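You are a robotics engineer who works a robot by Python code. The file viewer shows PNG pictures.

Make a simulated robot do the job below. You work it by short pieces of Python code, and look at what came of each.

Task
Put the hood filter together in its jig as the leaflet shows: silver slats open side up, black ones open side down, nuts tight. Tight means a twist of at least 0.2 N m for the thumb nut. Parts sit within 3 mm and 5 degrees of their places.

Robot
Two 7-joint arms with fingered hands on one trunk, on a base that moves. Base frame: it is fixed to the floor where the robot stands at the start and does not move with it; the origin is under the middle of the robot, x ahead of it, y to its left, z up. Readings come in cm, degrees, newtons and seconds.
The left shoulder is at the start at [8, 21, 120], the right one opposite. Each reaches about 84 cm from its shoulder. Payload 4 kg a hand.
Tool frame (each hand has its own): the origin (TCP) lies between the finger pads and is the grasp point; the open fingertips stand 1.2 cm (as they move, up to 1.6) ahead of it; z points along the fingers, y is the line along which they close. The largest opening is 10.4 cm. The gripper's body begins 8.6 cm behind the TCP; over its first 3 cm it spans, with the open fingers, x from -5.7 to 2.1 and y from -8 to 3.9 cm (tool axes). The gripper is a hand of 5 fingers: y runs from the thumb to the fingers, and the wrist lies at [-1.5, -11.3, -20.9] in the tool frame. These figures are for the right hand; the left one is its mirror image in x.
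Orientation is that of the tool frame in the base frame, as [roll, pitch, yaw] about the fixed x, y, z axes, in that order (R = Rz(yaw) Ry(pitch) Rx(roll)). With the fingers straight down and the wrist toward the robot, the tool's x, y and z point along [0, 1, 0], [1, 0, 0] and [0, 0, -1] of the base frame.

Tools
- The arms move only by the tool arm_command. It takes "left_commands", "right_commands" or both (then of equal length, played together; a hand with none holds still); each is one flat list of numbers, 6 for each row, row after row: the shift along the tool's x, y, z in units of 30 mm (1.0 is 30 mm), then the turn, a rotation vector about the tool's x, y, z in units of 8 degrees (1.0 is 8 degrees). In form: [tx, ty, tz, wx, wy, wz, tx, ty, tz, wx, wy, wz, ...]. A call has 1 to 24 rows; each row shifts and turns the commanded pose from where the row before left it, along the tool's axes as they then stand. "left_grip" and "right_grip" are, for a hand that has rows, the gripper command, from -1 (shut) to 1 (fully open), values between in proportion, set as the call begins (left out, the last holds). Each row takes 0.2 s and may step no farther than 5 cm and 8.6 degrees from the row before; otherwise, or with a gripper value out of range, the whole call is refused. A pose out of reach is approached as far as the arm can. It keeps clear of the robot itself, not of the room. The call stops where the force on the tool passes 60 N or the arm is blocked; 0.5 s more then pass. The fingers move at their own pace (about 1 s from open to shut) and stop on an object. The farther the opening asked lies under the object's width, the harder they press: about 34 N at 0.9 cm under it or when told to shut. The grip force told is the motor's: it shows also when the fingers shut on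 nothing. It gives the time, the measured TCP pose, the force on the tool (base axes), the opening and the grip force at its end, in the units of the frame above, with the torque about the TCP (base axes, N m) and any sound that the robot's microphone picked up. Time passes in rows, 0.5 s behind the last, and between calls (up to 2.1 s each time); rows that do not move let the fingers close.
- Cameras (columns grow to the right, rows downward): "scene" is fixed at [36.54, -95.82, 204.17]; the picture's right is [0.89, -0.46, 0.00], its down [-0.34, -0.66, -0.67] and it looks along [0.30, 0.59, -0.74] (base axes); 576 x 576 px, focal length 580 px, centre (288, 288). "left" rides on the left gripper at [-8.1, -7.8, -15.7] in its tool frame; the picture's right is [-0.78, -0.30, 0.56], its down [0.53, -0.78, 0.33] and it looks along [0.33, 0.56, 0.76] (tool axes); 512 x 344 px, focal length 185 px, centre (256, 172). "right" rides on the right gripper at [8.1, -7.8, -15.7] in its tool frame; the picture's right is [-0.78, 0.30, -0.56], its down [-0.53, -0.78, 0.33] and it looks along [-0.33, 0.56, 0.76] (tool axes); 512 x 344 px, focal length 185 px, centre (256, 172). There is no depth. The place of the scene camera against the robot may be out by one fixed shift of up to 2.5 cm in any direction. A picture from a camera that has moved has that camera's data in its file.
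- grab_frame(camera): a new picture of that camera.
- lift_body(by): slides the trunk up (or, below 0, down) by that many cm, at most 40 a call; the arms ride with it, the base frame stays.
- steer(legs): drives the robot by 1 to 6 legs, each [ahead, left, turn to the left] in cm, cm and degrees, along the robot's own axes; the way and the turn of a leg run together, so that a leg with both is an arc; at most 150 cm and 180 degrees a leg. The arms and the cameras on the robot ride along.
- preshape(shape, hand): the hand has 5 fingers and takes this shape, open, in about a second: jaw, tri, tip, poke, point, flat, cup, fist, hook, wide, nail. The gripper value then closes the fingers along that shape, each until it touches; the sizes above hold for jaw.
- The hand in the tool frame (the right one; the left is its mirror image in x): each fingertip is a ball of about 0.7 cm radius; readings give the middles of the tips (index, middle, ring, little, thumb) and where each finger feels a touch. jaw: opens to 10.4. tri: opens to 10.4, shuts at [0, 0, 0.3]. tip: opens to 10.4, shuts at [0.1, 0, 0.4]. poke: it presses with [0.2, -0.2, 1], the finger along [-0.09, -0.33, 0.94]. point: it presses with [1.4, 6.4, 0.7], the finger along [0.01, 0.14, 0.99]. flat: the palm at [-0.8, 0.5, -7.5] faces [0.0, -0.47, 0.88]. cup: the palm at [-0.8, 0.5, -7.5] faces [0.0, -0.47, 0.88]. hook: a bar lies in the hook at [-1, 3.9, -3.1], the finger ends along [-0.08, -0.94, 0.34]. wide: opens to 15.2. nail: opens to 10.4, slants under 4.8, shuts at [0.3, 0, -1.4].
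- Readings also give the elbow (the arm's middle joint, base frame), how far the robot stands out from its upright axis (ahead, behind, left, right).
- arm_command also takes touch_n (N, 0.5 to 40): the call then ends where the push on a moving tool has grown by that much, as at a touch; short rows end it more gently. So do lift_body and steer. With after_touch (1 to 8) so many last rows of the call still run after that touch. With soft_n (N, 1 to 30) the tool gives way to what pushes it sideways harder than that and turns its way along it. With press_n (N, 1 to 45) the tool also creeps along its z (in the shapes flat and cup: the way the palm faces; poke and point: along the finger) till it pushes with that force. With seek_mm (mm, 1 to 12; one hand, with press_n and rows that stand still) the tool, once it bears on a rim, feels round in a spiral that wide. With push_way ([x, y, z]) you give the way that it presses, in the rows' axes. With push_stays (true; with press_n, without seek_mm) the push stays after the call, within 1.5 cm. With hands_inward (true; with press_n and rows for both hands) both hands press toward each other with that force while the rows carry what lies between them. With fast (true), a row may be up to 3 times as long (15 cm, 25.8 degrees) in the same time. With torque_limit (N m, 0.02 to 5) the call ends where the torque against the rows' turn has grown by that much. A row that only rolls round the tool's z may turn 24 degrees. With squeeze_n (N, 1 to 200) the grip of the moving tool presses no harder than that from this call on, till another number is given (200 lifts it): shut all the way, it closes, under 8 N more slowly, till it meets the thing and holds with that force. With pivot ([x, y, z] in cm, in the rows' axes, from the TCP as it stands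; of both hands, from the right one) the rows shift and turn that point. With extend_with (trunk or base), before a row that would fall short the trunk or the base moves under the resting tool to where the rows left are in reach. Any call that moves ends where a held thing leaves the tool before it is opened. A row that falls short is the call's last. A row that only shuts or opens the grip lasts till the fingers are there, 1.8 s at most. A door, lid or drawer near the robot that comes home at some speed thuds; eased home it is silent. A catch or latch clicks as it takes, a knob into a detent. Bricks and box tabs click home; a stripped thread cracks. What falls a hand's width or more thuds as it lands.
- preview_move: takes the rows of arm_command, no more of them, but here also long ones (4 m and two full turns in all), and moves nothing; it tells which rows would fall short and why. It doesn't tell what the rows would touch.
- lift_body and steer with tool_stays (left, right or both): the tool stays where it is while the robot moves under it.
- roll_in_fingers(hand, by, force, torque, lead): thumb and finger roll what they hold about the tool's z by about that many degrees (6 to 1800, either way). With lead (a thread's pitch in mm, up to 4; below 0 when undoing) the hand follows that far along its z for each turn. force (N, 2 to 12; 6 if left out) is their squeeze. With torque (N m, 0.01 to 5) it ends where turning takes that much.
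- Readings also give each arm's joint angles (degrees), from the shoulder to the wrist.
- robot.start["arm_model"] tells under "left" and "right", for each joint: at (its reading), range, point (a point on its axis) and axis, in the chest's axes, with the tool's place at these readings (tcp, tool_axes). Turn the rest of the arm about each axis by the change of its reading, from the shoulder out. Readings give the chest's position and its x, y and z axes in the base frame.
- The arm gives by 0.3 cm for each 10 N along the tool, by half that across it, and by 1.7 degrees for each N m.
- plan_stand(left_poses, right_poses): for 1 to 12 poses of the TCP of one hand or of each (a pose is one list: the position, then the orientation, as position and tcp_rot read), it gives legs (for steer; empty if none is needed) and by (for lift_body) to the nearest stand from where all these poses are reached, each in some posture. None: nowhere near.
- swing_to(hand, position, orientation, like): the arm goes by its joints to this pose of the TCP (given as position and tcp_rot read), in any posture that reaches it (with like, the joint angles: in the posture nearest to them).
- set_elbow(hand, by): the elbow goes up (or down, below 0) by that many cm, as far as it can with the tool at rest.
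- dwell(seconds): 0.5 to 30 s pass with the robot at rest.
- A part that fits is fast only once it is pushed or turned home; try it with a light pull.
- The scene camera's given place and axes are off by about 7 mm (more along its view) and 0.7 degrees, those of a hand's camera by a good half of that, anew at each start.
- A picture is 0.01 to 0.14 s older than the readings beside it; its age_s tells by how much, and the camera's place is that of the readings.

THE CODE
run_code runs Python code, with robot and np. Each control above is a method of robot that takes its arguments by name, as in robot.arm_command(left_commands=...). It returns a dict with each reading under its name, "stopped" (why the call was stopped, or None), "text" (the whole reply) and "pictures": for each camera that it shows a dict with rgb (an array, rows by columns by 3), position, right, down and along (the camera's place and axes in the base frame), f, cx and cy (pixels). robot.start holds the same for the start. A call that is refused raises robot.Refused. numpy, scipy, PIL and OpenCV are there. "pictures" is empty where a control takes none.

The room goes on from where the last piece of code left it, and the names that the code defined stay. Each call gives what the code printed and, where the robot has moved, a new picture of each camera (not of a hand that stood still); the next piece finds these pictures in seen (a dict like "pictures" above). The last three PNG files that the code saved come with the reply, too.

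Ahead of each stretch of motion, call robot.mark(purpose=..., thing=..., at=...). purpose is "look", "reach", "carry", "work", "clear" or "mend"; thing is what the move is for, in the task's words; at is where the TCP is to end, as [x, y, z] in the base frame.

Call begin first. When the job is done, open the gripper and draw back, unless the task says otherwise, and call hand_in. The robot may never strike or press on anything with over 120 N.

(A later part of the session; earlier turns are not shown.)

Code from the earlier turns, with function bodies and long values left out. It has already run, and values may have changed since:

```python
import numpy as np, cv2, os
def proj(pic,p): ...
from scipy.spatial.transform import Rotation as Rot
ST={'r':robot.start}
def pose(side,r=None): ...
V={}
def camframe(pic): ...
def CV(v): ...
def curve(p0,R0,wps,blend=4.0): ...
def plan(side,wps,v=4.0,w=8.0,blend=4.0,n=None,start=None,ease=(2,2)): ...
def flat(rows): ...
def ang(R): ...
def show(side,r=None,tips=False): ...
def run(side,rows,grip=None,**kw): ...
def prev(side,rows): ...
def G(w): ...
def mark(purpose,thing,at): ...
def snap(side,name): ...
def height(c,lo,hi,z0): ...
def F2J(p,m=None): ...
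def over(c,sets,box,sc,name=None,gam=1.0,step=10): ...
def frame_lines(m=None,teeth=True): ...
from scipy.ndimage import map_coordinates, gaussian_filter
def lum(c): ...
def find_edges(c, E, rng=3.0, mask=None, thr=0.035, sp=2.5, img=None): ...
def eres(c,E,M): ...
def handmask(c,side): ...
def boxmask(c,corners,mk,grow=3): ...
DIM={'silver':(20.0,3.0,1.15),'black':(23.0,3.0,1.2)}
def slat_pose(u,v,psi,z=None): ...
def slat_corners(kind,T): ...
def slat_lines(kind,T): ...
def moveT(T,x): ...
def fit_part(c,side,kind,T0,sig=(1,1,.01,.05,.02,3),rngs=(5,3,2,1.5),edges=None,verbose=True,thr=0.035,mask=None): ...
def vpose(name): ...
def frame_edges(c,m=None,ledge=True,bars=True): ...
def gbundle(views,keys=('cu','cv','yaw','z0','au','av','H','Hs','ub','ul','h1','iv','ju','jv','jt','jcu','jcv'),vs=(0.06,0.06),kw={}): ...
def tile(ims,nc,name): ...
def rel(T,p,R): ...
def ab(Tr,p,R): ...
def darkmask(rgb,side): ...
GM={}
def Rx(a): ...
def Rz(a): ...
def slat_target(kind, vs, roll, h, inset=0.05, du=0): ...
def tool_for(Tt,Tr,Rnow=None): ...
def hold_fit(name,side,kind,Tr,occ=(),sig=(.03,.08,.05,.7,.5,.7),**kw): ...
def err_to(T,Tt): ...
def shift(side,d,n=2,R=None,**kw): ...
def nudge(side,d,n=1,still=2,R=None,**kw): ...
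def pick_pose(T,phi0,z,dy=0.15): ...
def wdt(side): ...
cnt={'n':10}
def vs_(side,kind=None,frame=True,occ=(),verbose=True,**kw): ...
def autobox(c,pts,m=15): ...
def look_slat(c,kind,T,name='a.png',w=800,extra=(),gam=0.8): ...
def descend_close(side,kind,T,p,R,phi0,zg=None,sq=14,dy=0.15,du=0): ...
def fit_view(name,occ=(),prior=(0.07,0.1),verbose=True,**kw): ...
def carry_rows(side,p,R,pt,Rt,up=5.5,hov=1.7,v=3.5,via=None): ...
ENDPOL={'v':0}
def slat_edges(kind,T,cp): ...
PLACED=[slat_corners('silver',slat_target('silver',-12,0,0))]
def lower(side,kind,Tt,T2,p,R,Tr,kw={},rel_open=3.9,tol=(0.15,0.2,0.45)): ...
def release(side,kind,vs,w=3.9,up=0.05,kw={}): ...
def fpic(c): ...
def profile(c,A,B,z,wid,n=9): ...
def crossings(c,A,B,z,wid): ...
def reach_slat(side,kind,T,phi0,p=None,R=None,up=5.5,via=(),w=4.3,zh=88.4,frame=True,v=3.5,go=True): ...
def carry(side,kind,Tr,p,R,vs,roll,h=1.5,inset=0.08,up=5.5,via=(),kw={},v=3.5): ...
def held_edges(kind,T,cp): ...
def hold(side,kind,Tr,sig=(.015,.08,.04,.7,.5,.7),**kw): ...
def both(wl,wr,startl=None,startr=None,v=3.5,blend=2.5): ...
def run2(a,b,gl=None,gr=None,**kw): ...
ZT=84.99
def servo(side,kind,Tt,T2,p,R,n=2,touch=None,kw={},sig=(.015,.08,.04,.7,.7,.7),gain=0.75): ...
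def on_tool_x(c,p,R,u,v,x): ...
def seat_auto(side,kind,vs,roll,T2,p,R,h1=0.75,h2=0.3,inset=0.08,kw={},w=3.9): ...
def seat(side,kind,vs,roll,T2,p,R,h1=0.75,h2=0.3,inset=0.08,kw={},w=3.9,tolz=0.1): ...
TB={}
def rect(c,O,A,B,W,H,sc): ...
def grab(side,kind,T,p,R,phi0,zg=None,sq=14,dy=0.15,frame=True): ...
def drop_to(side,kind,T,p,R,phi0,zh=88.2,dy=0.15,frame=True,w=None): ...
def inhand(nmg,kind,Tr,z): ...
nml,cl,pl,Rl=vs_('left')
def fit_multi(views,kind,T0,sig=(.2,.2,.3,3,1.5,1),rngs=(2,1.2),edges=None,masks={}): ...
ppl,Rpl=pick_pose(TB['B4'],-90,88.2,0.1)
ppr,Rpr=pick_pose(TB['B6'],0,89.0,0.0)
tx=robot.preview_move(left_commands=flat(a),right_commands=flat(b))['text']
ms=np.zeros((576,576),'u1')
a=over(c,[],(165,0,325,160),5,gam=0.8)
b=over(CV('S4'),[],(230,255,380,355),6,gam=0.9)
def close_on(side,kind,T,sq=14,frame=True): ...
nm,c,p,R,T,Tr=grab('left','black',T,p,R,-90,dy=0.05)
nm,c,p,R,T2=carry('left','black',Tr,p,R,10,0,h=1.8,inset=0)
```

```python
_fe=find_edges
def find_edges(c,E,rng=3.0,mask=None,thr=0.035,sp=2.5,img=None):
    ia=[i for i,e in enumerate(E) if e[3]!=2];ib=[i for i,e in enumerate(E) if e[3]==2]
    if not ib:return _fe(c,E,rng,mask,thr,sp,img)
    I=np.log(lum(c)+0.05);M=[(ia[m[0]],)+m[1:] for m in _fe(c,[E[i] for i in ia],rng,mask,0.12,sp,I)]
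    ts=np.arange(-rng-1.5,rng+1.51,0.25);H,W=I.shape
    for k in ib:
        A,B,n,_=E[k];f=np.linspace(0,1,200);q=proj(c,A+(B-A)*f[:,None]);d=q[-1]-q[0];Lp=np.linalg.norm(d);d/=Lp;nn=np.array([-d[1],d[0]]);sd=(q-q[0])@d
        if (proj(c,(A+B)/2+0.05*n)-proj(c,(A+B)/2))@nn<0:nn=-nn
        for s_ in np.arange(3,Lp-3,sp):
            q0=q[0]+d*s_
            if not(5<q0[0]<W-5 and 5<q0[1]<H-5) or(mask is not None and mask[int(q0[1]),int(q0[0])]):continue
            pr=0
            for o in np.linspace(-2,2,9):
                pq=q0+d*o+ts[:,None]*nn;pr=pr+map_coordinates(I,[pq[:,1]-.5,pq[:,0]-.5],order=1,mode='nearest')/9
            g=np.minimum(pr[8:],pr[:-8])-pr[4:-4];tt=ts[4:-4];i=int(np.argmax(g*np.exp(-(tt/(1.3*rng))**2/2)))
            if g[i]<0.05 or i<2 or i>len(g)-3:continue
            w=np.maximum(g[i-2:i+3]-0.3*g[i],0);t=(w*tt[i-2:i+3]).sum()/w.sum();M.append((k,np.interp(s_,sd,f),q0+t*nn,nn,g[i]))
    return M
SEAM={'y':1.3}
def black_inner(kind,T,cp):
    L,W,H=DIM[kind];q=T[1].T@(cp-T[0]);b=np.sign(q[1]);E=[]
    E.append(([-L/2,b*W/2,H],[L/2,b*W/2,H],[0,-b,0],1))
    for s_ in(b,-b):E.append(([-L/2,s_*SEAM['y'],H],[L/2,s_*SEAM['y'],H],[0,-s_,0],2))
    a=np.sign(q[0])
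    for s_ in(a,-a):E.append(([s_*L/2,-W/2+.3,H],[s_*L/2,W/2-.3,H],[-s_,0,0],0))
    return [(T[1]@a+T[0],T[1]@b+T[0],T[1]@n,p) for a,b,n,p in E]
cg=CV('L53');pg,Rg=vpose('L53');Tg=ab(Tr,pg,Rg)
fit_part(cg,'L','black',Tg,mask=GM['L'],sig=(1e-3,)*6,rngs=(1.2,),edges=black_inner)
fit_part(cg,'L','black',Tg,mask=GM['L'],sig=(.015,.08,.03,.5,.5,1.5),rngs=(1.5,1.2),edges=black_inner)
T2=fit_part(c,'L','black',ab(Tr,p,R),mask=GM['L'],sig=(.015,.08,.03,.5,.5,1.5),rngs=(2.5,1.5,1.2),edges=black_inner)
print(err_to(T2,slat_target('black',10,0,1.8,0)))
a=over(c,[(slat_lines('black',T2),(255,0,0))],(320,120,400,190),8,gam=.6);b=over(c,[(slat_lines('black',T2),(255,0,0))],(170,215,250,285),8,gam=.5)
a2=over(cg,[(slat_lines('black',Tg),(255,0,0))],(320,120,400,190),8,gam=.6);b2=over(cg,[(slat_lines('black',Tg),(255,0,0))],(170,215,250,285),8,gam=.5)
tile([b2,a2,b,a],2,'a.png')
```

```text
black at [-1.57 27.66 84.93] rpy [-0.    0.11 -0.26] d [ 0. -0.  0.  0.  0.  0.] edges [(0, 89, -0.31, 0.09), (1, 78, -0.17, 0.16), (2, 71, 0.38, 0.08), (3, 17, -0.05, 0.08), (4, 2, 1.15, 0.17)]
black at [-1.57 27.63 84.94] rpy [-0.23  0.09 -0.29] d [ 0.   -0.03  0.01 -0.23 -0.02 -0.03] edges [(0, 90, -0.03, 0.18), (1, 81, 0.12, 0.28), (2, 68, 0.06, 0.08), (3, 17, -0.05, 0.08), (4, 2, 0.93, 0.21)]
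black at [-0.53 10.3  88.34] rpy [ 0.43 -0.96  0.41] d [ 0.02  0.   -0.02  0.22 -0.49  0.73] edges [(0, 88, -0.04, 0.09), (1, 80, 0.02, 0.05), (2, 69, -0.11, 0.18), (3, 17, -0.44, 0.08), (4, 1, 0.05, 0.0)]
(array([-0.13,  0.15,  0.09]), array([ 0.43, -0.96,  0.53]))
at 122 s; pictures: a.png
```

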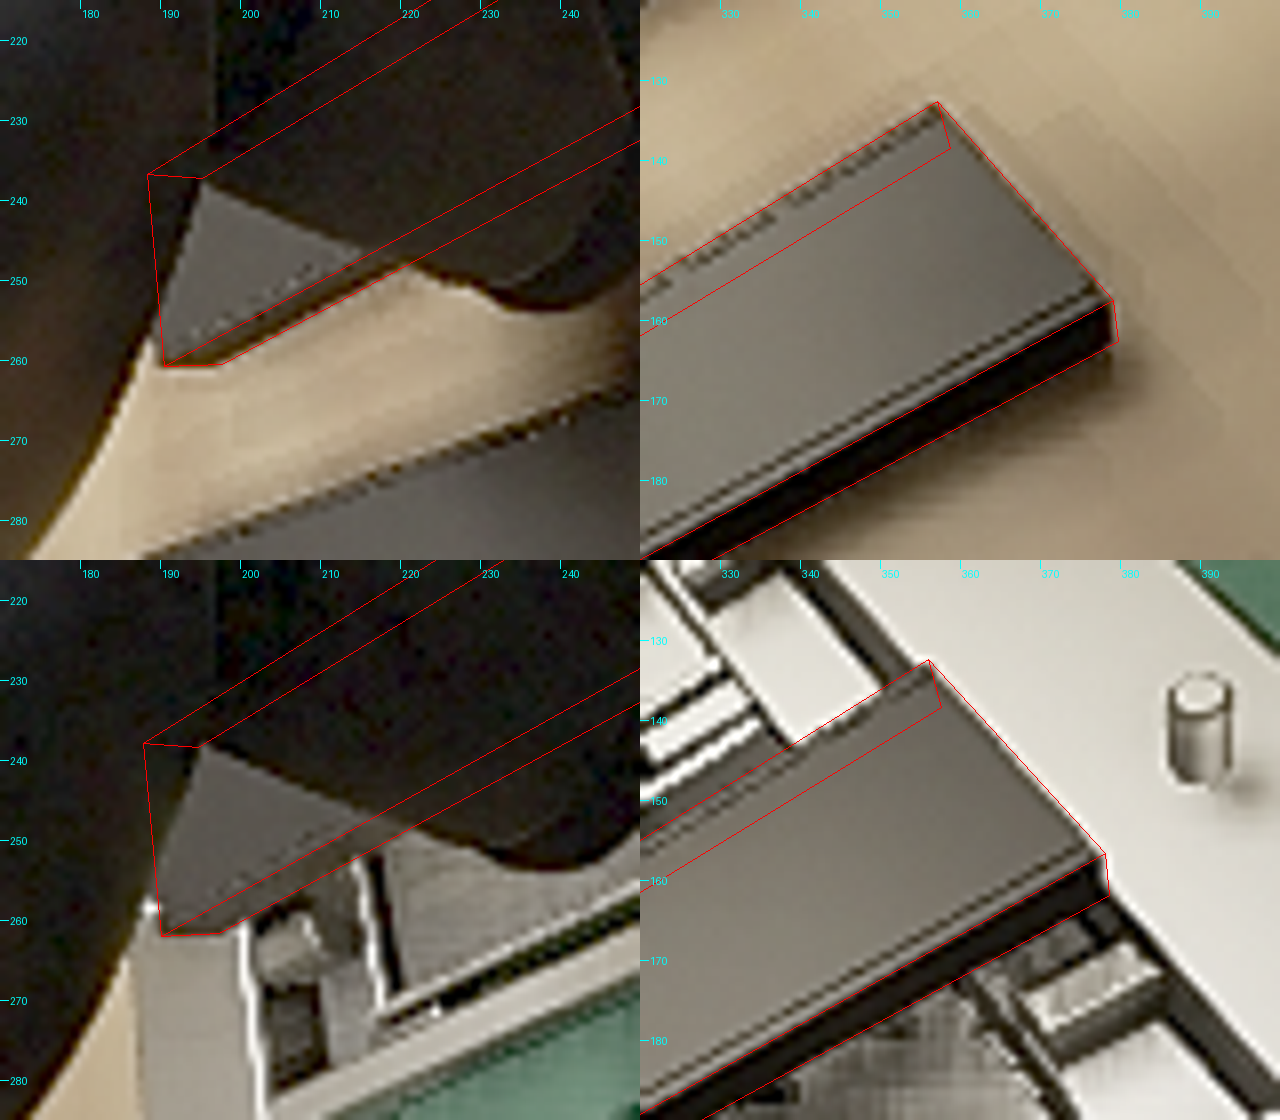

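```python
def held_edges(kind,T,cp):
    if kind=='black':return black_inner(kind,T,cp)[:3]
    E=slat_edges(kind,T,cp);i=1 if np.linalg.norm(E[1][0]-cp)<np.linalg.norm(E[3][0]-cp) else 3
    return [e for j,e in enumerate(E) if j!=i]
_hold=hold
def hold(side,kind,Tr,sig=None,**kw):
    if kind=='black':sig=(.01,.08,.03,.4,.25,1.2)
    return _hold(side,kind,Tr,sig=sig or(.015,.08,.04,.7,.5,.7),**kw)
def release(side,kind,vs,w=3.9,up=0.05,kw={}):
    p,R=pose(side);mark('clear',kind+' slat',p+[0,0,3])
    r=nudge(side,[0,0,up],n=1,still=1,grip=G(w));show(side)
    Tn=slat_target(kind,vs,0,0)
    nm,c,p,R=vs_(side,occ=[slat_corners(kind,Tn)],**kw)
    Ts=fit_part(c,side[0].upper(),kind,Tn,sig=(.2,.2,.2,2,1,1),rngs=(3,2,1.5),edges=lambda k,T,cp:black_inner(k,T,cp)[:3]);print('seated err',err_to(Ts,Tn))
    PLACED.append(slat_corners(kind,Tn));look_slat(c,kind,Tn,w=1000,gam=.65);return nm,c,p,R
nm,c,p,R,T2=hold('left','black',Tr)
nm,c,p,R,T3=seat('left','black',10,0,T2,p,R,h1=1.25,h2=0.55,inset=0,w=3.7)
```

```text
L55 view corr [-0.07  0.05  0.11 -0.04 -0.   -0.05] n 564 mad 0.10
black at [-0.54 10.31 88.35] rpy [ 0.49 -0.52  0.23] d [ 0.    0.01 -0.01  0.28 -0.06  0.55] edges [(0, 88, -0.05, 0.1), (1, 80, 0.01, 0.04), (2, 71, -0.16, 0.19)]
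left t 122.9 p [-0.12 10.   88.74] phi,tilt [-89.48  -0.3   -0.6 ] F [-1.88  1.11 -1.1 ] T [0. 0. 0.] w 2.38 gf 13.9 stop: None
   q [56.0, 48.3, -79.6, 104.3, 78.8, -82.9, -48.4] elbow [-20.06  39.99  99.81] chest [-38.88  -0.13 119.99]
    {'left_touch': [[-0.93, 1.45, 0.41], [0.83, 1.41, 0.42], None, None, [-0.07, -1.61, 0.29]], "left joints allow a turn about the tool's z of": [160.0, -120.0]}
L56 view corr [-0.1  -0.02  0.06  0.04 -0.06 -0.02] n 581 mad 0.11
black at [-0.37 10.12 87.66] rpy [-0.03  0.24  0.28] d [ 0.    0.   -0.01  0.15 -0.01  0.06] edges [(0, 91, -0.03, 0.1), (1, 81, 0.02, 0.06), (2, 62, -0.09, 0.14)]
err [ 0.03 -0.04 -0.05] [-0.03  0.24  0.39]
left t 123.8 p [-0.22 10.   88.29] phi,tilt [-89.48  -0.2   -0.5 ] F [ 0.61  0.36 -1.8 ] T [-0.01 -0.01  0.01] w 2.38 gf 13.6 stop: None
   q [56.6, 47.5, -80.4, 104.0, 78.0, -82.4, -49.2] elbow [-20.45  40.12  99.62] chest [-38.87  -0.13 119.99]
    {'left_touch': [[-0.85, 1.34, 0.31], [0.93, 1.5, 0.36], None, None, [-0.02, -1.64, 0.25]], "left joints allow a turn about the tool's z of": [160.0, -120.0]}
left t 125.5 p [-0.25  9.99 88.32] phi,tilt [-89.48  -0.2   -0.5 ] F [-0.54 -0.89  0.2 ] T [-0.01  0.01  0.  ] w 3.6 gf 0.0 stop: None
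   q [56.6, 47.5, -80.4, 104.0, 78.0, -82.4, -49.1] elbow [-20.45  40.12  99.62] chest [-38.71  -0.06 120.08]
    {'left_mean force': [0.0, -0.08, -0.35], 'right_mean force': [0.23, 0.03, 0.17], "left joints allow a turn about the tool's z of": [160.0, -120.0]}
L57 view corr [-0.13  0.17  0.01 -0.02  0.02 -0.03] n 581 mad 0.11
black at [-0.4  10.16 86.51] rpy [-0.76  0.06 -0.32] d [ 0.    0.    0.05 -0.76  0.06 -0.2 ] edges [(0, 82, -0.01, 0.08), (1, 77, 0.04, 0.1), (2, 57, 0.02, 0.04)]
seated err (array([0.  , 0.  , 0.05]), array([-0.76,  0.07, -0.2 ]))
at 125 s; pictures: scene, left, a.png
```

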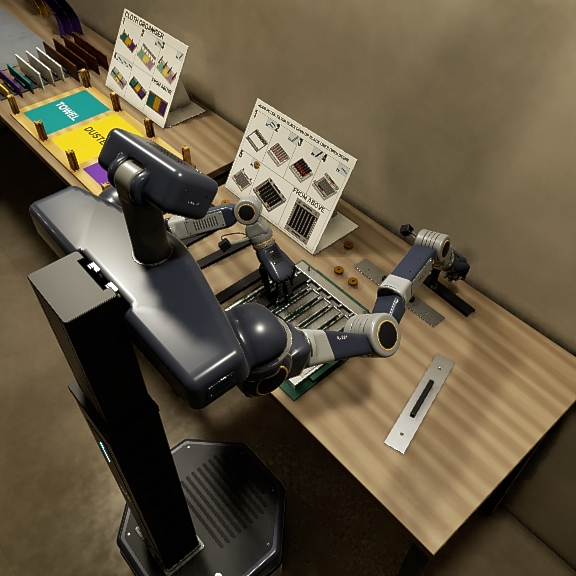

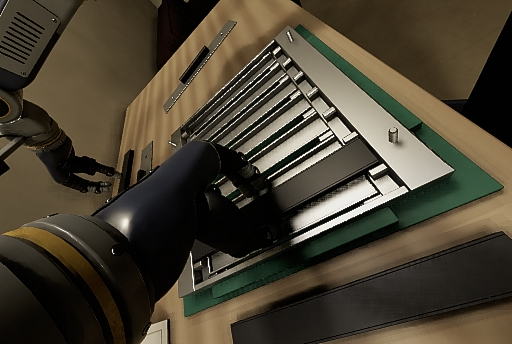

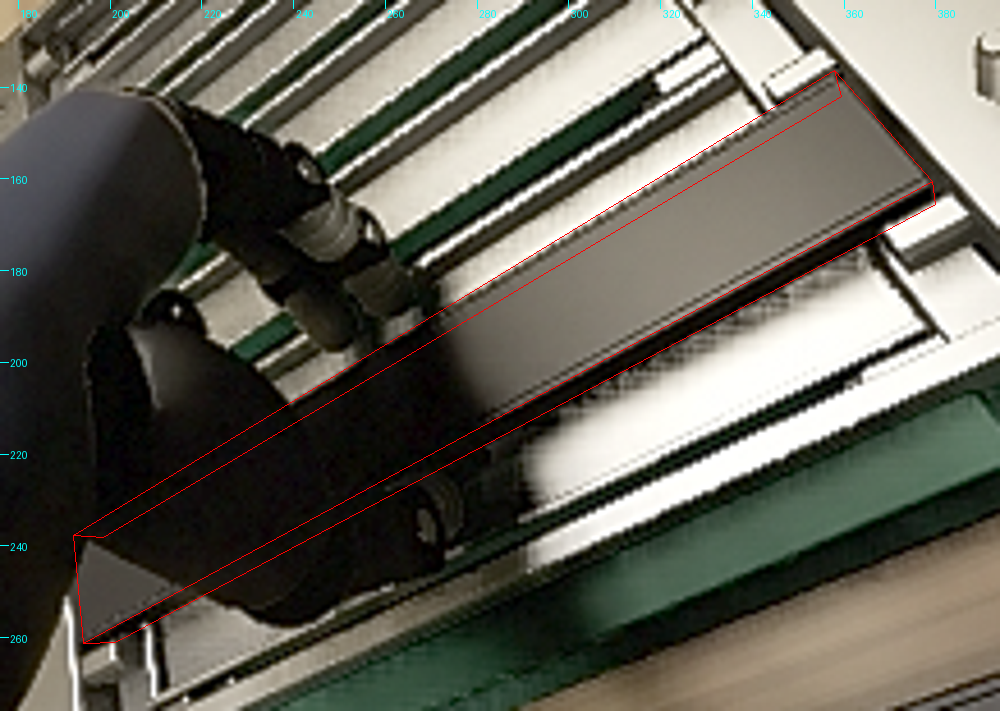

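```python
ZG_=86.26
nm,c,p,R,T=reach_slat('left','black',TB['B3'],-90,p,R,up=5.0,w=4.2,zh=88.2)
if np.linalg.norm(T[0]-TB['B3'][0])<0.4:
    nm,c,p,R,T,Tr=grab('left','black',T,p,R,-90,dy=0.05)
    nm,c,p,R,T2=carry('left','black',Tr,p,R,6,17,h=1.7)
```

```text
11 every row is in reach
left t 128.2 p [ 0.04 33.47 88.05] phi,tilt [-94.68  -0.2    0.  ] F [-0.   -0.41 -0.1 ] T [ 0.03 -0.01 -0.01] w 4.01 gf 0.1 stop: None
   q [78.2, 58.6, -76.2, 83.0, 94.3, -99.6, -89.8] elbow [-27.47  45.89 104.05] chest [-38.74   0.01 119.93]
    {"left joints allow a turn about the tool's z of": [110.0, -170.0]}
L58 view corr [-0.05  0.07 -0.02  0.07 -0.03 -0.03] n 174 mad 0.15
tool [-0.19 33.72 88.06] [-94.68  -0.14  -0.03] wanted [-0.24 33.64 88.2 ]
black at [-0.23 33.82 84.99] rpy [-0.   -0.   -4.38] d [-0.    0.03  0.    0.   -0.   -0.05] edges [(0, 65, 0.08, 0.39), (1, 17, 0.03, 0.1), (2, 54, 0.01, 0.14), (3, 4, 0.85, 0.14)]
left t 129.4 p [ 0.06 33.65 86.21] phi,tilt [-94.38   0.2    0.1 ] F [ 0.1   0.39 -1.  ] T [ 0.01 -0.   -0.02] w 4.01 gf 0.0 stop: None
   q [78.5, 56.8, -77.4, 82.0, 92.2, -98.3, -91.5] elbow [-27.83  45.53 102.85] chest [-38.73   0.01 119.93]
    {"left joints allow a turn about the tool's z of": [110.0, -140.0]}
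left t 130.9 p [ 0.04 33.65 86.24] phi,tilt [-94.38   0.2    0.1 ] F [-0.6   0.47  0.5 ] T [-0.04 -0.03  0.  ] w 2.24 gf 14.2 stop: None
   q [78.5, 56.8, -77.4, 82.0, 92.3, -98.3, -91.4] elbow [-27.83  45.53 102.85] chest [-38.75  -0.   119.93]
    {'left_mean force': [0.13, -0.13, 0.36], 'left_touch': [[-0.82, 1.25, 0.39], [0.87, 1.29, 0.38], None, None, [0.05, -1.69, 0.3]], 'right_mean force': [-0.12, 0.16, -0.09], "left joints allow a turn about the tool's z of": [110.0, -140.0]}
L59 view corr [-0.07  0.03 -0.01  0.06  0.03 -0.05] n 149 mad 0.10
black at [-0.23 33.43 84.95] rpy [ 0.01 -0.13 -5.91] d [ 0.03 -0.4  -0.01  0.   -0.13 -1.53] edges [(0, 16, -0.48, 0.28), (1, 17, -0.0, 0.15), (2, 69, -0.05, 0.06), (3, 1, 0.75, 0.0)]
in hand [-0.04  0.31  1.3 ] [179.99   0.08   1.5 ]
12 every row is in reach
left t 133.7 p [-0.3   6.18 90.04] phi,tilt [-88.45  17.     0.1 ] F [-0.46  0.22 -0.9 ] T [0.02 0.04 0.01] w 2.15 gf 14.0 stop: None
   q [35.6, 62.8, -82.4, 103.9, 72.6, -84.6, -24.1] elbow [-10.18  37.89 105.7 ] chest [-38.65  -0.14 119.77]
    {'left_touch': [[-1.01, 1.29, 0.55], [0.91, 1.33, 0.32], None, None, [0.02, -1.69, 0.29]], "left joints allow a turn about the tool's z of": [160.0, -90.0]}
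L60 view corr [-0.08  0.   -0.04  0.13 -0.01 -0.04] n 822 mad 0.15
black at [-0.42  6.08 88.62] rpy [17.14  0.01  0.89] d [ 0.   -0.07  0.01  0.01  0.04  0.94] edges [(0, 4, -0.08, 0.35), (2, 13, 0.15, 0.47)]
err (array([-0.02, -0.09,  0.03]), array([0.14, 0.01, 1.01]))
at 134 s; pictures: scene, left, b.png, a.png
```

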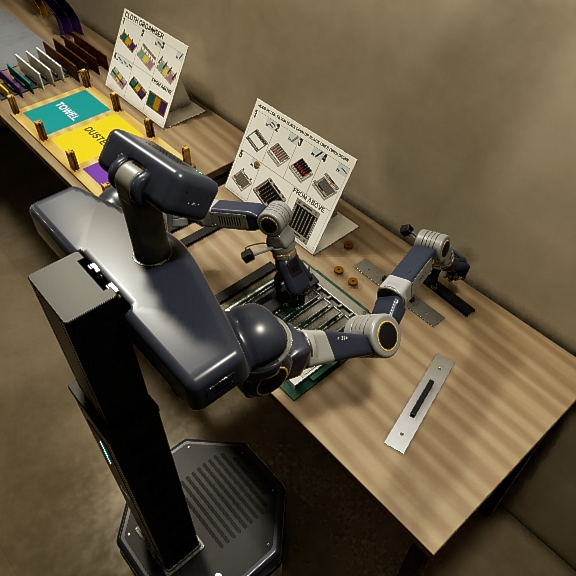

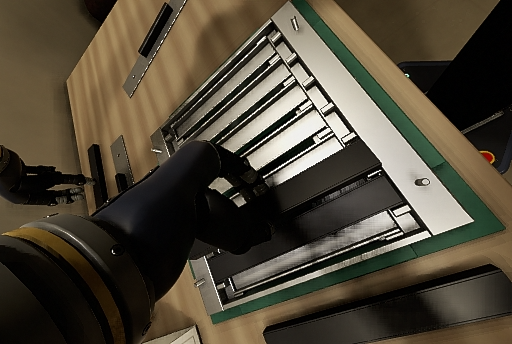

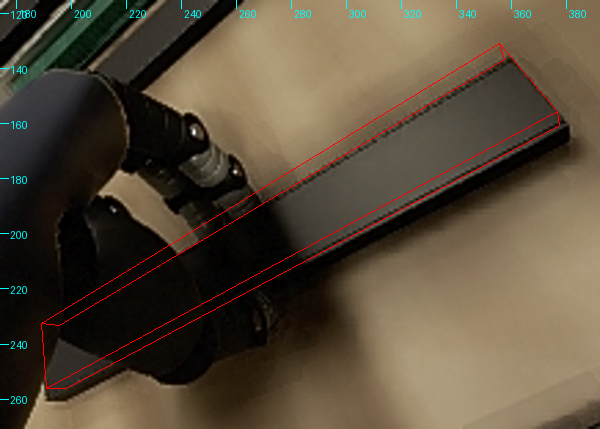

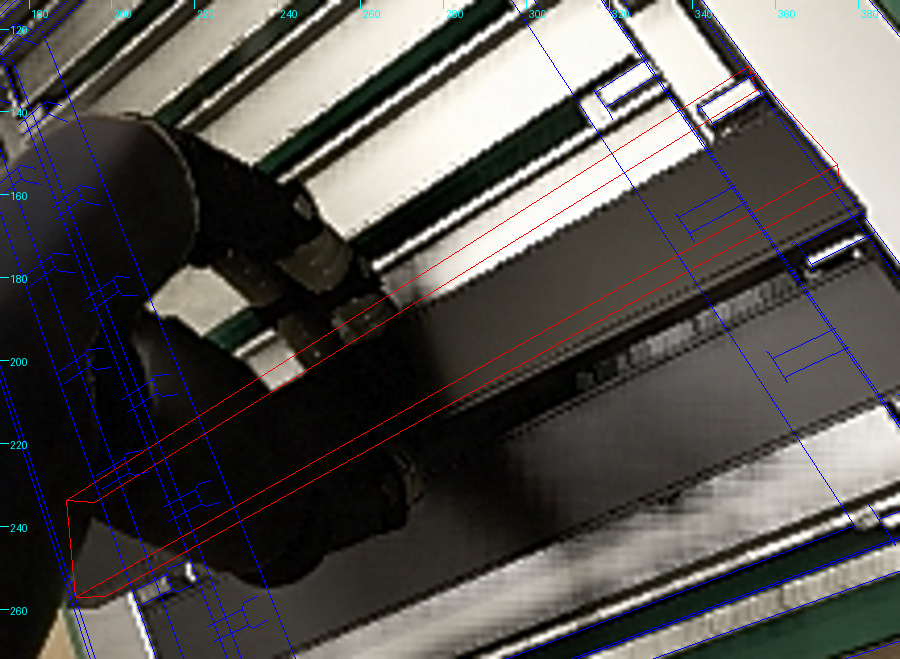

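```python
def score(c,k,kind,T,edges):
    E=edges(kind,T,c['position']);M=find_edges(c,E,1.2,GM[k],0.035,sp=1.5)
    return 0 if len(M)<5 else float(np.exp(-(eres(c,E,M)/0.5)**2).sum())
def robust_fit(c,k,kind,T0,edges,sig,yaws=(-3,-1.5,0,1.5,3),dys=(0,)):
    best=None
    for yw in yaws:
        for dy in dys:
            T=fit_part(c,k,kind,moveT(T0,np.array([0,dy,0,0,0,yw])),mask=GM[k],sig=sig,rngs=(2.5,1.5,1.2),edges=edges,verbose=False);s_=score(c,k,kind,T,edges)
            if best is None or s_>best[0]+1:best=(s_,T,yw,dy)
    T=fit_part(c,k,kind,best[1],mask=GM[k],sig=tuple(np.array(sig)*0.5),rngs=(1.2,),edges=edges);print('  score %.0f'%best[0],best[2:]);return T,best[0]
def black_all(kind,T,cp): return black_inner(kind,T,cp)[:4]
def grasp_fit(nm,side,kind,T,r):
    k=nm[0];c=CV(nm);p,R=vpose(nm);zi=(p[2]+2*pose(side,r)[0][2]+86.27)/4-ZT+0.03;tch=r[side+'_touch']
    y=((tch[0][1]+tch[1][1])/2+tch[4][1])/2;T0=slat_pose(T[0][0],T[0][1],np.degrees(np.arctan2(T[1][1,0],T[1][0,0])),p[2]-zi)
    Tr=rel(T0,p,R);Tr[0][1]=y
    T2,s_=robust_fit(c,k,kind,ab(Tr,p,R),black_all,(.5,.2,.04,.1,.3,2),yaws=(0,-1.5,1.5));Tr=rel(T2,p,R)
    print('in hand',Tr[0],Rot.from_matrix(Tr[1]).as_euler('xyz',degrees=True),'touch y %.2f'%y);look_slat(c,kind,T2,'b.png',w=600)
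    if s_<100 or abs(Tr[0][1]-y)>0.25:raise Exception('fit doubtful')
    return T2,Tr
def hold(side,kind,Tr,sig=None,multi=False,**kw):
    cnt['n']+=1;k=side[0].upper();nm=k+str(cnt['n']);snap(side,nm);p,R=vpose(nm);T=ab(Tr,p,R)
    V[nm]['occ']=list(PLACED)+[slat_corners(kind,T)];V[nm]['kw']=kw
    c=fit_view(nm,occ=V[nm]['occ'],**kw);p,R=vpose(nm);T=ab(Tr,p,R)
    T2,s_=robust_fit(c,k,kind,T,held_edges,(.01,.08,.03,.4,.25,1.5),yaws=(0,-1.5,1.5,-3,3))
    if s_<70:look_slat(c,kind,T2,w=1000);raise Exception('fit doubtful')
    return nm,c,p,R,T2
def close_on(side,kind,T,sq=14,frame=True):
    r=run(side,np.zeros((3,6)),grip=-1,squeeze_n=sq)
    if r[side+'_gripper_force']<0.6*sq:show(side);r=nudge(side,[0,0,0.06],n=1,still=2)
    show(side);tch=r.get(side+'_touch') or [None]*5
    if r[side+'_gripper_force']<0.6*sq or any(tch[i] is None for i in(0,1,4)):raise Exception('grip doubtful')
    nm,c,p,R=vs_(side,frame=frame);T2,Tr=grasp_fit(nm,side,kind,T,r)
    return nm,c,p,R,T2,Tr
Tg,Tr=grasp_fit('L59','left','black',TB['B3'],V['L59']['r'])
nm,c,p,R,T2=hold('left','black',Tr);print(err_to(T2,slat_target('black',6,17,1.7,.08)));look_slat(c,'black',T2,w=900,gam=.6);
```

```text
black at [-0.18 33.97 84.95] rpy [ 0.   -0.04 -6.03] d [-0. -0. -0.  0. -0. -0.] edges [(0, 87, -0.08, 0.11), (1, 78, 0.1, 0.14), (2, 79, -0.0, 0.18), (3, 17, 0.01, 0.09)]
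  score 246 (0, 0)
in hand [-0.03 -0.24  1.29] [179.98  -0.01   1.61] touch y -0.21
L61 view corr [-0.08  0.   -0.04  0.14 -0.01 -0.04] n 820 mad 0.16
black at [-0.42  6.73 88.79] rpy [17.73  0.43 -1.19] d [-0.    0.   -0.01  0.12 -0.05  0.01] edges [(0, 76, -0.11, 0.1), (1, 85, -0.02, 0.13), (2, 72, -0.3, 0.37)]
  score 190 (0, 0)
(array([-0.01,  0.56,  0.19]), array([ 0.74,  0.42, -1.07]))
at 134 s; pictures: b.png, a.png
```

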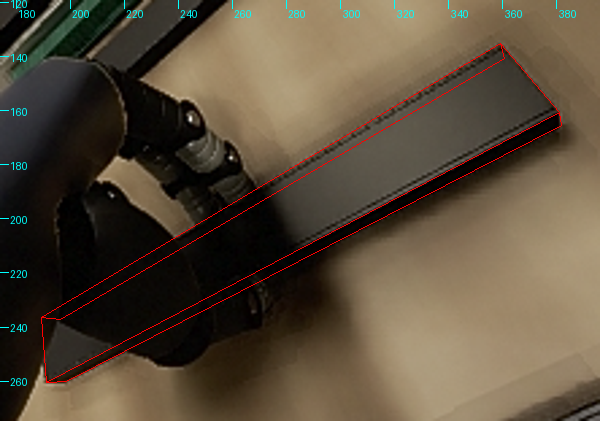

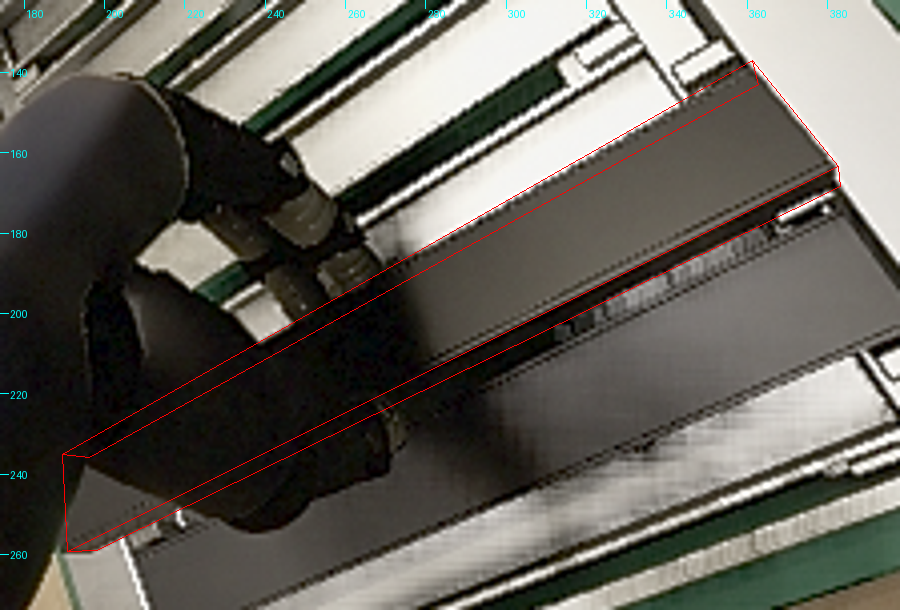

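```python
def servo(side,kind,Tt,T2,p,R,n=2,touch=None,kw={},sig=None,gain=None):
    Tr2=rel(T2,p,R);pt,Rt=tool_for(Tt,Tr2,R);h=p[2]-pt[2];d=pt[:2]-p[:2]
    pt[:2]=p[:2]+(d*gain if gain else np.sign(d)*np.maximum(np.abs(d)-0.05,0.7*np.abs(d)))
    wps=[(pt+[0,0,0.6*h],Rt),(pt,Rt)] if h>0.5 else [(pt,Rt)]
    rows=plan(side,wps,v=0.45,start=(p,R),blend=0.2,ease=(0,1),n=n)
    r=run(side,rows,**({'touch_n':touch} if touch else {}));show(side)
    nm,c,p,R,T3=hold(side,kind,Tr2,**kw);e,er=err_to(T3,Tt);print('err',e,er)
    return nm,c,p,R,T3
def seat(side,kind,vs,roll,T2,p,R,h1=1.25,h2=0.45,inset=0.08,kw={},w=3.7,tolz=0.1,up=0.0):
    Tt=slat_target(kind,vs,roll,h1,inset)
    nm,c,p,R,T3=servo(side,kind,Tt,T2,p,R,touch=3,kw=kw);e,er=err_to(T3,Tt)
    if ST['r']['stopped'] or np.abs(e[:2]).max()>0.22 or abs(er[2])>0.8 or abs(er[1])>1.2:
        look_slat(c,kind,T3,extra=[(frame_lines(),(0,0,255))],w=1000);print('NOT RELEASED');return nm,c,p,R,T3
    d=np.array([-e[0],-e[1],min(0,-(h1-h2)-e[2])])
    if np.abs(d[:2]).max()>0.1 or -d[2]>tolz:
        Rt=Rz(-er[2])@R if abs(er[2])>0.3 else R
        r=run(side,plan(side,[(p+d*[1,1,0.4],Rt),(p+d,Rt)],v=0.45,start=(p,R),blend=0.1,ease=(0,1),n=2));show(side)
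        nm,c,p,R,T3=hold(side,kind,rel(T3,p,R),**kw);e,er=err_to(T3,slat_target(kind,vs,roll,h2,inset));print('err',e,er)
        if np.abs(e[:2]).max()>0.2 or abs(er[2])>1.0:
            look_slat(c,kind,T3,extra=[(frame_lines(),(0,0,255))],w=1000);print('NOT RELEASED');return nm,c,p,R,T3
    return release(side,kind,vs,w=w,up=up,kw=kw)+(None,)
nm,c,p,R,T3=seat('left','black',6,17,T2,p,R,up=0.08)
```

```text
left t 134.8 p [-0.17  5.62 89.31] phi,tilt [-87.44  16.4    0.83] F [ 0.16 -0.56 -1.1 ] T [ 0.01 -0.   -0.02] w 2.16 gf 13.8 stop: None
   q [35.6, 61.7, -83.2, 104.1, 70.8, -83.2, -23.2] elbow [-10.78  37.4  105.39] chest [-38.65  -0.17 119.77]
    {'left_touch': [[-0.89, 1.34, 0.54], [0.92, 1.3, 0.34], None, None, [0.01, -1.63, 0.28]], "left joints allow a turn about the tool's z of": [160.0, -90.0]}
L62 view corr [-0.02  0.04  0.01  0.15  0.01 -0.12] n 831 mad 0.14
black at [-0.39  6.19 88.14] rpy [17.54 -0.7   0.61] d [-0.    0.   -0.    0.07 -0.03  0.02] edges [(0, 77, -0.06, 0.09), (1, 80, 0.02, 0.09), (2, 72, -0.08, 0.21)]
  score 214 (0, 0)
err [ 0.02  0.02 -0.01] [ 0.54 -0.7   0.73]
left t 135.7 p [-0.14  5.57 88.64] phi,tilt [-87.97  16.4    0.72] F [ 0.71  0.33 -1.1 ] T [ 0.   -0.03  0.  ] w 2.09 gf 14.2 stop: None
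   q [35.8, 60.8, -84.0, 103.4, 70.2, -82.5, -24.4] elbow [-10.63  37.58 104.91] chest [-38.65  -0.17 119.77]
    {'left_touch': [[-0.92, 1.3, 0.53], [0.84, 1.36, 0.38], None, None, [0.08, -1.69, 0.32]], "left joints allow a turn about the tool's z of": [160.0, -90.0]}
L63 view corr [ 0.02 -0.1  -0.02  0.23 -0.03 -0.05] n 860 mad 0.10
black at [-0.38  6.2  87.34] rpy [17.58 -0.59  0.08] d [-0.   -0.   -0.    0.01 -0.   -0.  ] edges [(0, 81, -0.01, 0.17), (1, 79, 0.03, 0.1), (2, 74, -0.03, 0.16)]
  score 221 (1.5, 0)
err [ 0.03  0.03 -0.  ] [ 0.58 -0.59  0.2 ]
left t 137.4 p [-0.28  5.59 88.64] phi,tilt [-87.97  16.4    0.72] F [-0.62  1.2   2.1 ] T [-0.07  0.01 -0.04] w 3.8 gf 0.0 stop: None
   q [35.7, 60.9, -83.9, 103.4, 70.3, -82.5, -24.4] elbow [-10.49  37.66 105.1 ] chest [-38.69  -0.15 119.77]
    {'left_touch': [[-0.65, 3.21, 0.69], [0.9, 3.15, 0.67], None, None, None], "left joints allow a turn about the tool's z of": [160.0, -90.0]}
L64 view corr [-0.09 -0.11 -0.05  0.12  0.07 -0.06] n 854 mad 0.10
black at [-0.41  6.08 86.53] rpy [-0.47 -0.29 -0.02] d [-0.   -0.08  0.07 -0.47 -0.29  0.1 ] edges [(0, 77, -0.39, 0.42), (1, 73, 0.23, 0.09), (2, 66, 0.05, 0.08)]
seated err (array([-0.  , -0.08,  0.07]), array([-0.47, -0.29,  0.1 ]))
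at 137 s; pictures: scene, left, a.png
```

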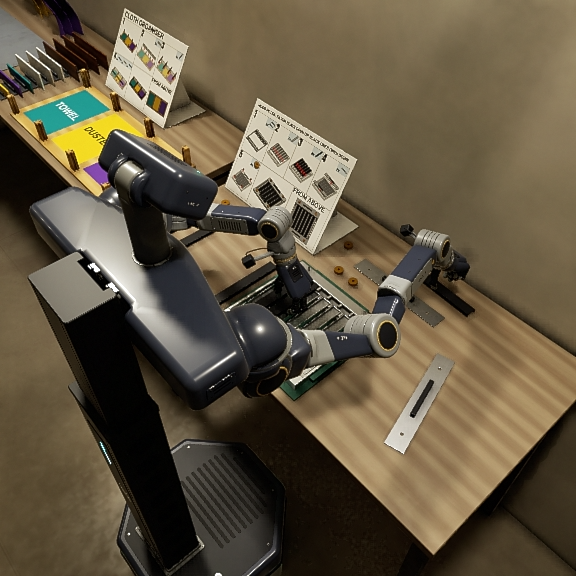

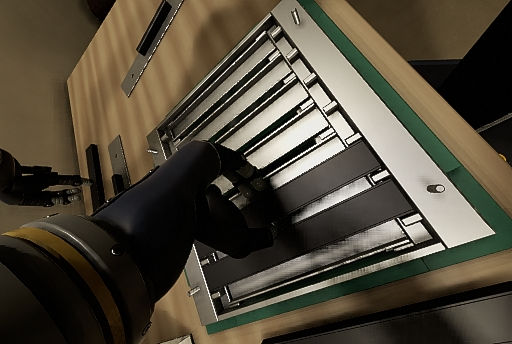

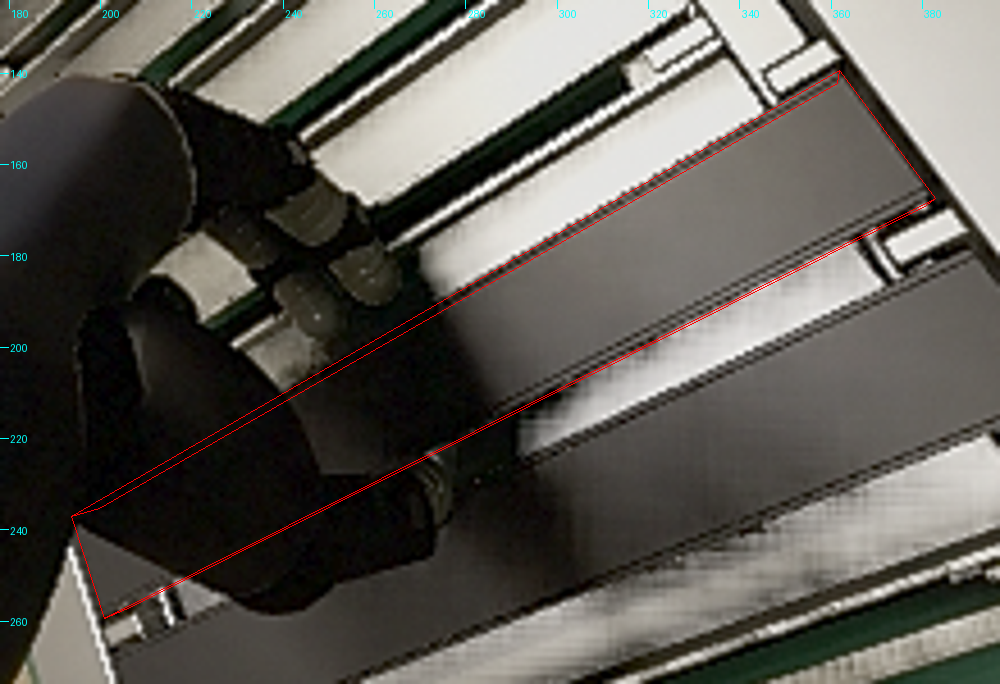

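```python
nm,c,p,R,T=reach_slat('left','black',TB['B2'],-90,p,R,up=5.0,w=4.3,zh=88.2,v=4)
if np.linalg.norm(T[0]-TB['B2'][0])<0.4:
    nm,c,p,R,T,Tr=grab('left','black',T,p,R,-90,dy=0.05)
    nm,c,p,R,T2=carry('left','black',Tr,p,R,2,15,h=1.7,v=4)
```

```text
14 every row is in reach
left t 140.7 p [ 3.82 44.1  88.14] phi,tilt [-90.98  -0.2    0.  ] F [0.27 0.24 0.6 ] T [ 0.01  0.02 -0.01] w 4.28 gf 0.0 stop: None
   q [70.9, 66.2, -70.0, 55.7, 94.9, -103.5, -105.4] elbow [-23.62  46.93 106.76] chest [-38.79  -0.05 119.89]
    {"left joints allow a turn about the tool's z of": [80.0, -180.0]}
L65 view corr [-0.02 -0.   -0.01  0.05 -0.04 -0.08] n 121 mad 0.27
tool [ 3.74 44.1  88.03] [-90.84  -0.19  -0.03] wanted [ 3.57 44.27 88.2 ]
black at [ 3.77 44.56 84.99] rpy [-0.   -0.   -0.54] d [ 0.2   0.14 -0.    0.   -0.    0.27] edges [(0, 66, -0.12, 0.37), (1, 17, 0.03, 0.07), (2, 68, -0.1, 0.09), (3, 7, 0.25, 0.13)]
left t 141.9 p [ 3.76 44.62 86.3 ] phi,tilt [-90.18   0.    -0.1 ] F [-0.27 -0.24  0.8 ] T [0.01 0.01 0.02] w 4.28 gf 0.2 stop: None
   q [70.6, 64.9, -70.3, 53.3, 93.6, -102.2, -107.7] elbow [-23.47  46.5  106.72] chest [-38.78  -0.04 119.89]
    {"left joints allow a turn about the tool's z of": [70.0, -190.0]}
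left t 143.8 p [ 3.69 44.72 86.16] phi,tilt [-90.38  -0.2   -0.1 ] F [-0.51  0.03  1.2 ] T [-0.02  0.01 -0.04] w 2.28 gf 14.1 stop: None
   q [70.6, 64.9, -70.3, 53.2, 93.6, -102.3, -107.9] elbow [-23.47  46.5  106.72] chest [-38.78  -0.04 119.89]
    {'left_mean force': [0.17, 0.15, 0.03], 'left_touch': [[-0.85, 1.37, 0.41], [0.78, 1.45, 0.41], None, None, [0.01, -1.61, 0.32]], 'right_mean force': [0.23, -0.08, -0.2], "left joints allow a turn about the tool's z of": [70.0, -190.0]}
L66 view corr [ 0.01  0.04 -0.06  0.12 -0.1  -0.03] n 104 mad 0.16
black at [ 3.71 44.88 84.94] rpy [ 0.   -0.04 -1.39] d [-0.   -0.   -0.    0.   -0.01  0.  ] edges [(0, 91, -0.08, 0.15), (1, 81, 0.1, 0.08), (2, 73, -0.01, 0.1), (3, 17, 0.0, 0.08)]
  score 249 (0, 0)
in hand [ 0.08 -0.18  1.23] [-179.88   -0.04    1.09] touch y -0.10
15 every row is in reach
left t 147.3 p [-0.38  1.56 89.71] phi,tilt [-89.04  15.2    0.52] F [-0.6   0.88 -0.8 ] T [-0.02 -0.    0.03] w 2.28 gf 14.2 stop: None
   q [28.4, 62.8, -82.3, 101.4, 71.3, -81.3, -20.2] elbow [ -8.4   34.65 106.04] chest [-38.78  -0.11 119.92]
    {'left_touch': [[-0.91, 1.36, 0.43], [0.79, 1.35, 0.41], None, None, [0.09, -1.56, 0.34]], "left joints allow a turn about the tool's z of": [160.0, -90.0]}
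L67 view corr [-0.13  0.02 -0.01 -0.01 -0.03 -0.05] n 634 mad 0.09
black at [-0.54  2.17 88.52] rpy [15.67 -0.14 -0.02] d [-0.    0.   -0.    0.08 -0.03  0.02] edges [(0, 76, -0.07, 0.18), (1, 80, -0.01, 0.07), (2, 70, -0.08, 0.23)]
  score 208 (0, 0)
err (array([-0.12, -0.02, -0.03]), array([ 0.67, -0.14,  0.1 ]))
at 147 s; pictures: scene, left, b.png, a.png
```

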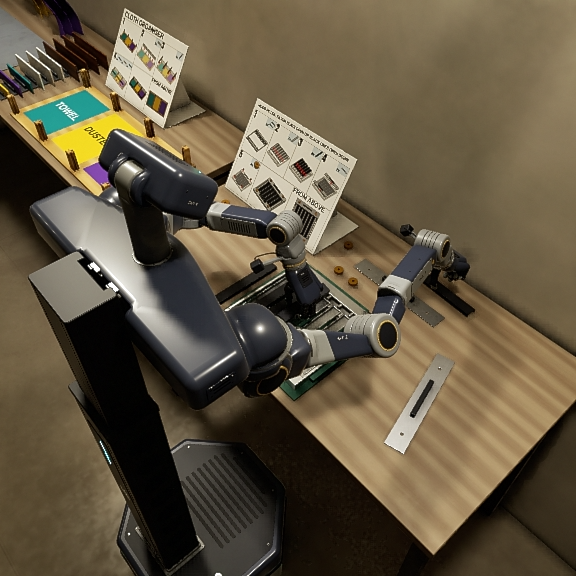

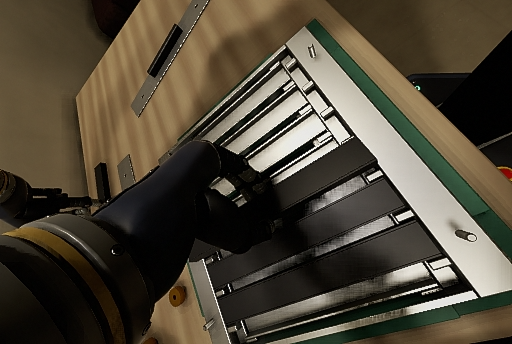

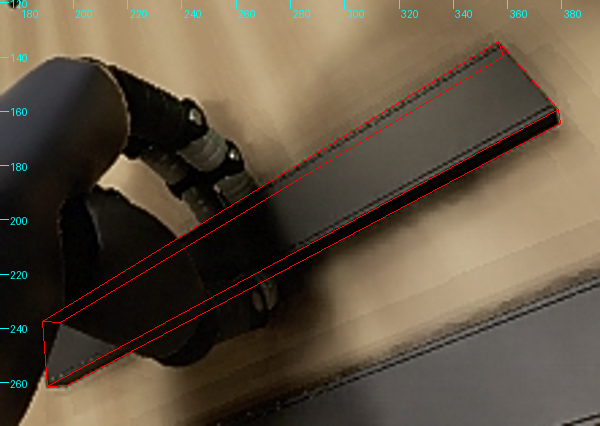

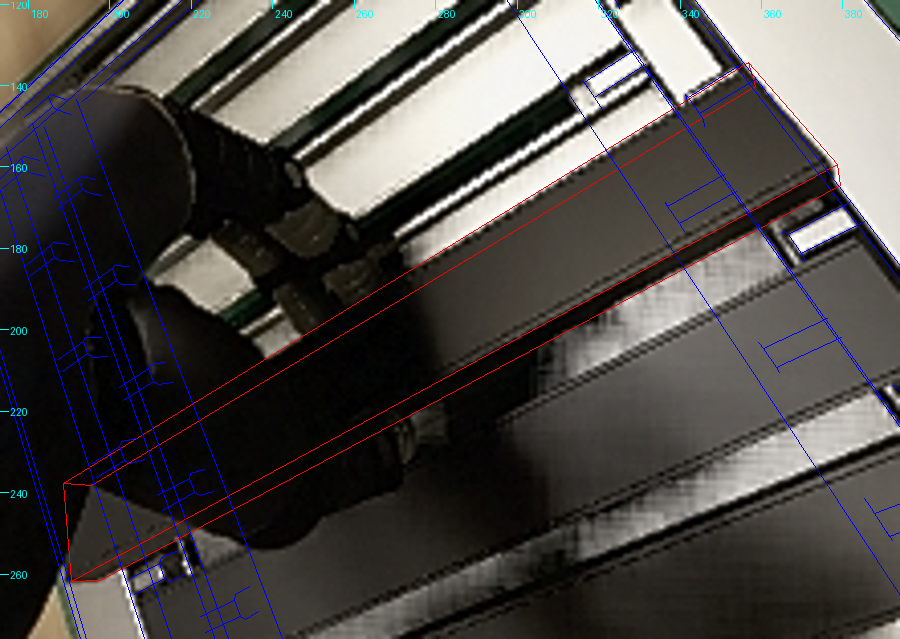

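```python
nm,c,p,R,T3=seat('left','black',2,15,T2,p,R,h1=1.2,h2=0.55,up=0.08)
```

```text
left t 148.2 p [-0.23  1.67 89.24] phi,tilt [-89.    14.5    0.31] F [-0.27 -0.65 -0.4 ] T [-0.03 -0.01  0.01] w 2.28 gf 13.9 stop: None
   q [29.1, 61.9, -82.7, 101.1, 70.8, -80.3, -21.2] elbow [ -8.85  35.32 105.89] chest [-38.78  -0.14 119.92]
    {'left_touch': [[-0.88, 1.36, 0.37], [0.76, 1.35, 0.45], None, None, [0.05, -1.57, 0.17]], "left joints allow a turn about the tool's z of": [160.0, -90.0]}
L68 view corr [-0.07  0.05 -0.07  0.05  0.05  0.01] n 624 mad 0.08
black at [-0.42  2.12 87.99] rpy [15.19 -0.32  0.04] d [-0.   -0.   -0.    0.04 -0.02  0.  ] edges [(0, 80, -0.04, 0.08), (1, 84, 0.0, 0.09), (2, 70, -0.05, 0.21)]
  score 223 (1.5, 0)
err [-0.   -0.06 -0.05] [ 0.19 -0.32  0.15]
left t 149.0 p [-0.26  1.69 88.5 ] phi,tilt [-89.08  14.6    0.41] F [-0.49 -0.29 -1.4 ] T [ 0.01  0.04 -0.03] w 2.28 gf 14.3 stop: None
   q [29.2, 61.2, -83.4, 100.7, 70.1, -79.7, -21.8] elbow [ -9.05  35.17 105.55] chest [-38.79  -0.13 119.92]
    {'left_touch': [[-0.91, 1.39, 0.45], [0.82, 1.36, 0.43], None, None, [0.02, -1.57, 0.35]], "left joints allow a turn about the tool's z of": [160.0, -90.0]}
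L69 view corr [-0.03  0.07 -0.03  0.1   0.07 -0.02] n 612 mad 0.08
black at [-0.42  2.12 87.36] rpy [15.27 -0.3  -0.31] d [-0.   -0.   -0.    0.01 -0.    0.  ] edges [(0, 88, -0.01, 0.14), (1, 80, -0.01, 0.08), (2, 68, -0.03, 0.16)]
  score 226 (1.5, 0)
err [-0.   -0.06 -0.04] [ 0.27 -0.3  -0.2 ]
left t 150.7 p [-0.33  1.72 88.63] phi,tilt [-89.08  14.5    0.41] F [-0.71 -0.33  1.  ] T [-0.03 -0.03  0.02] w 3.52 gf 0.1 stop: None
   q [29.3, 61.2, -83.3, 100.8, 70.2, -79.8, -21.7] elbow [ -9.03  35.   105.03] chest [-38.79  -0.13 119.92]
    {"left joints allow a turn about the tool's z of": [160.0, -90.0]}
L70 view corr [-0.11 -0.   -0.04  0.    0.06 -0.15] n 615 mad 0.08
black at [-0.42  2.19 86.47] rpy [-0.52 -0.15  0.08] d [-0.    0.03  0.01 -0.52 -0.15  0.2 ] edges [(0, 78, -0.27, 0.4), (1, 75, 0.19, 0.18), (2, 64, 0.03, 0.05)]
seated err (array([-0.  ,  0.03,  0.01]), array([-0.52, -0.15,  0.2 ]))
at 151 s; pictures: scene, left, a.png
```

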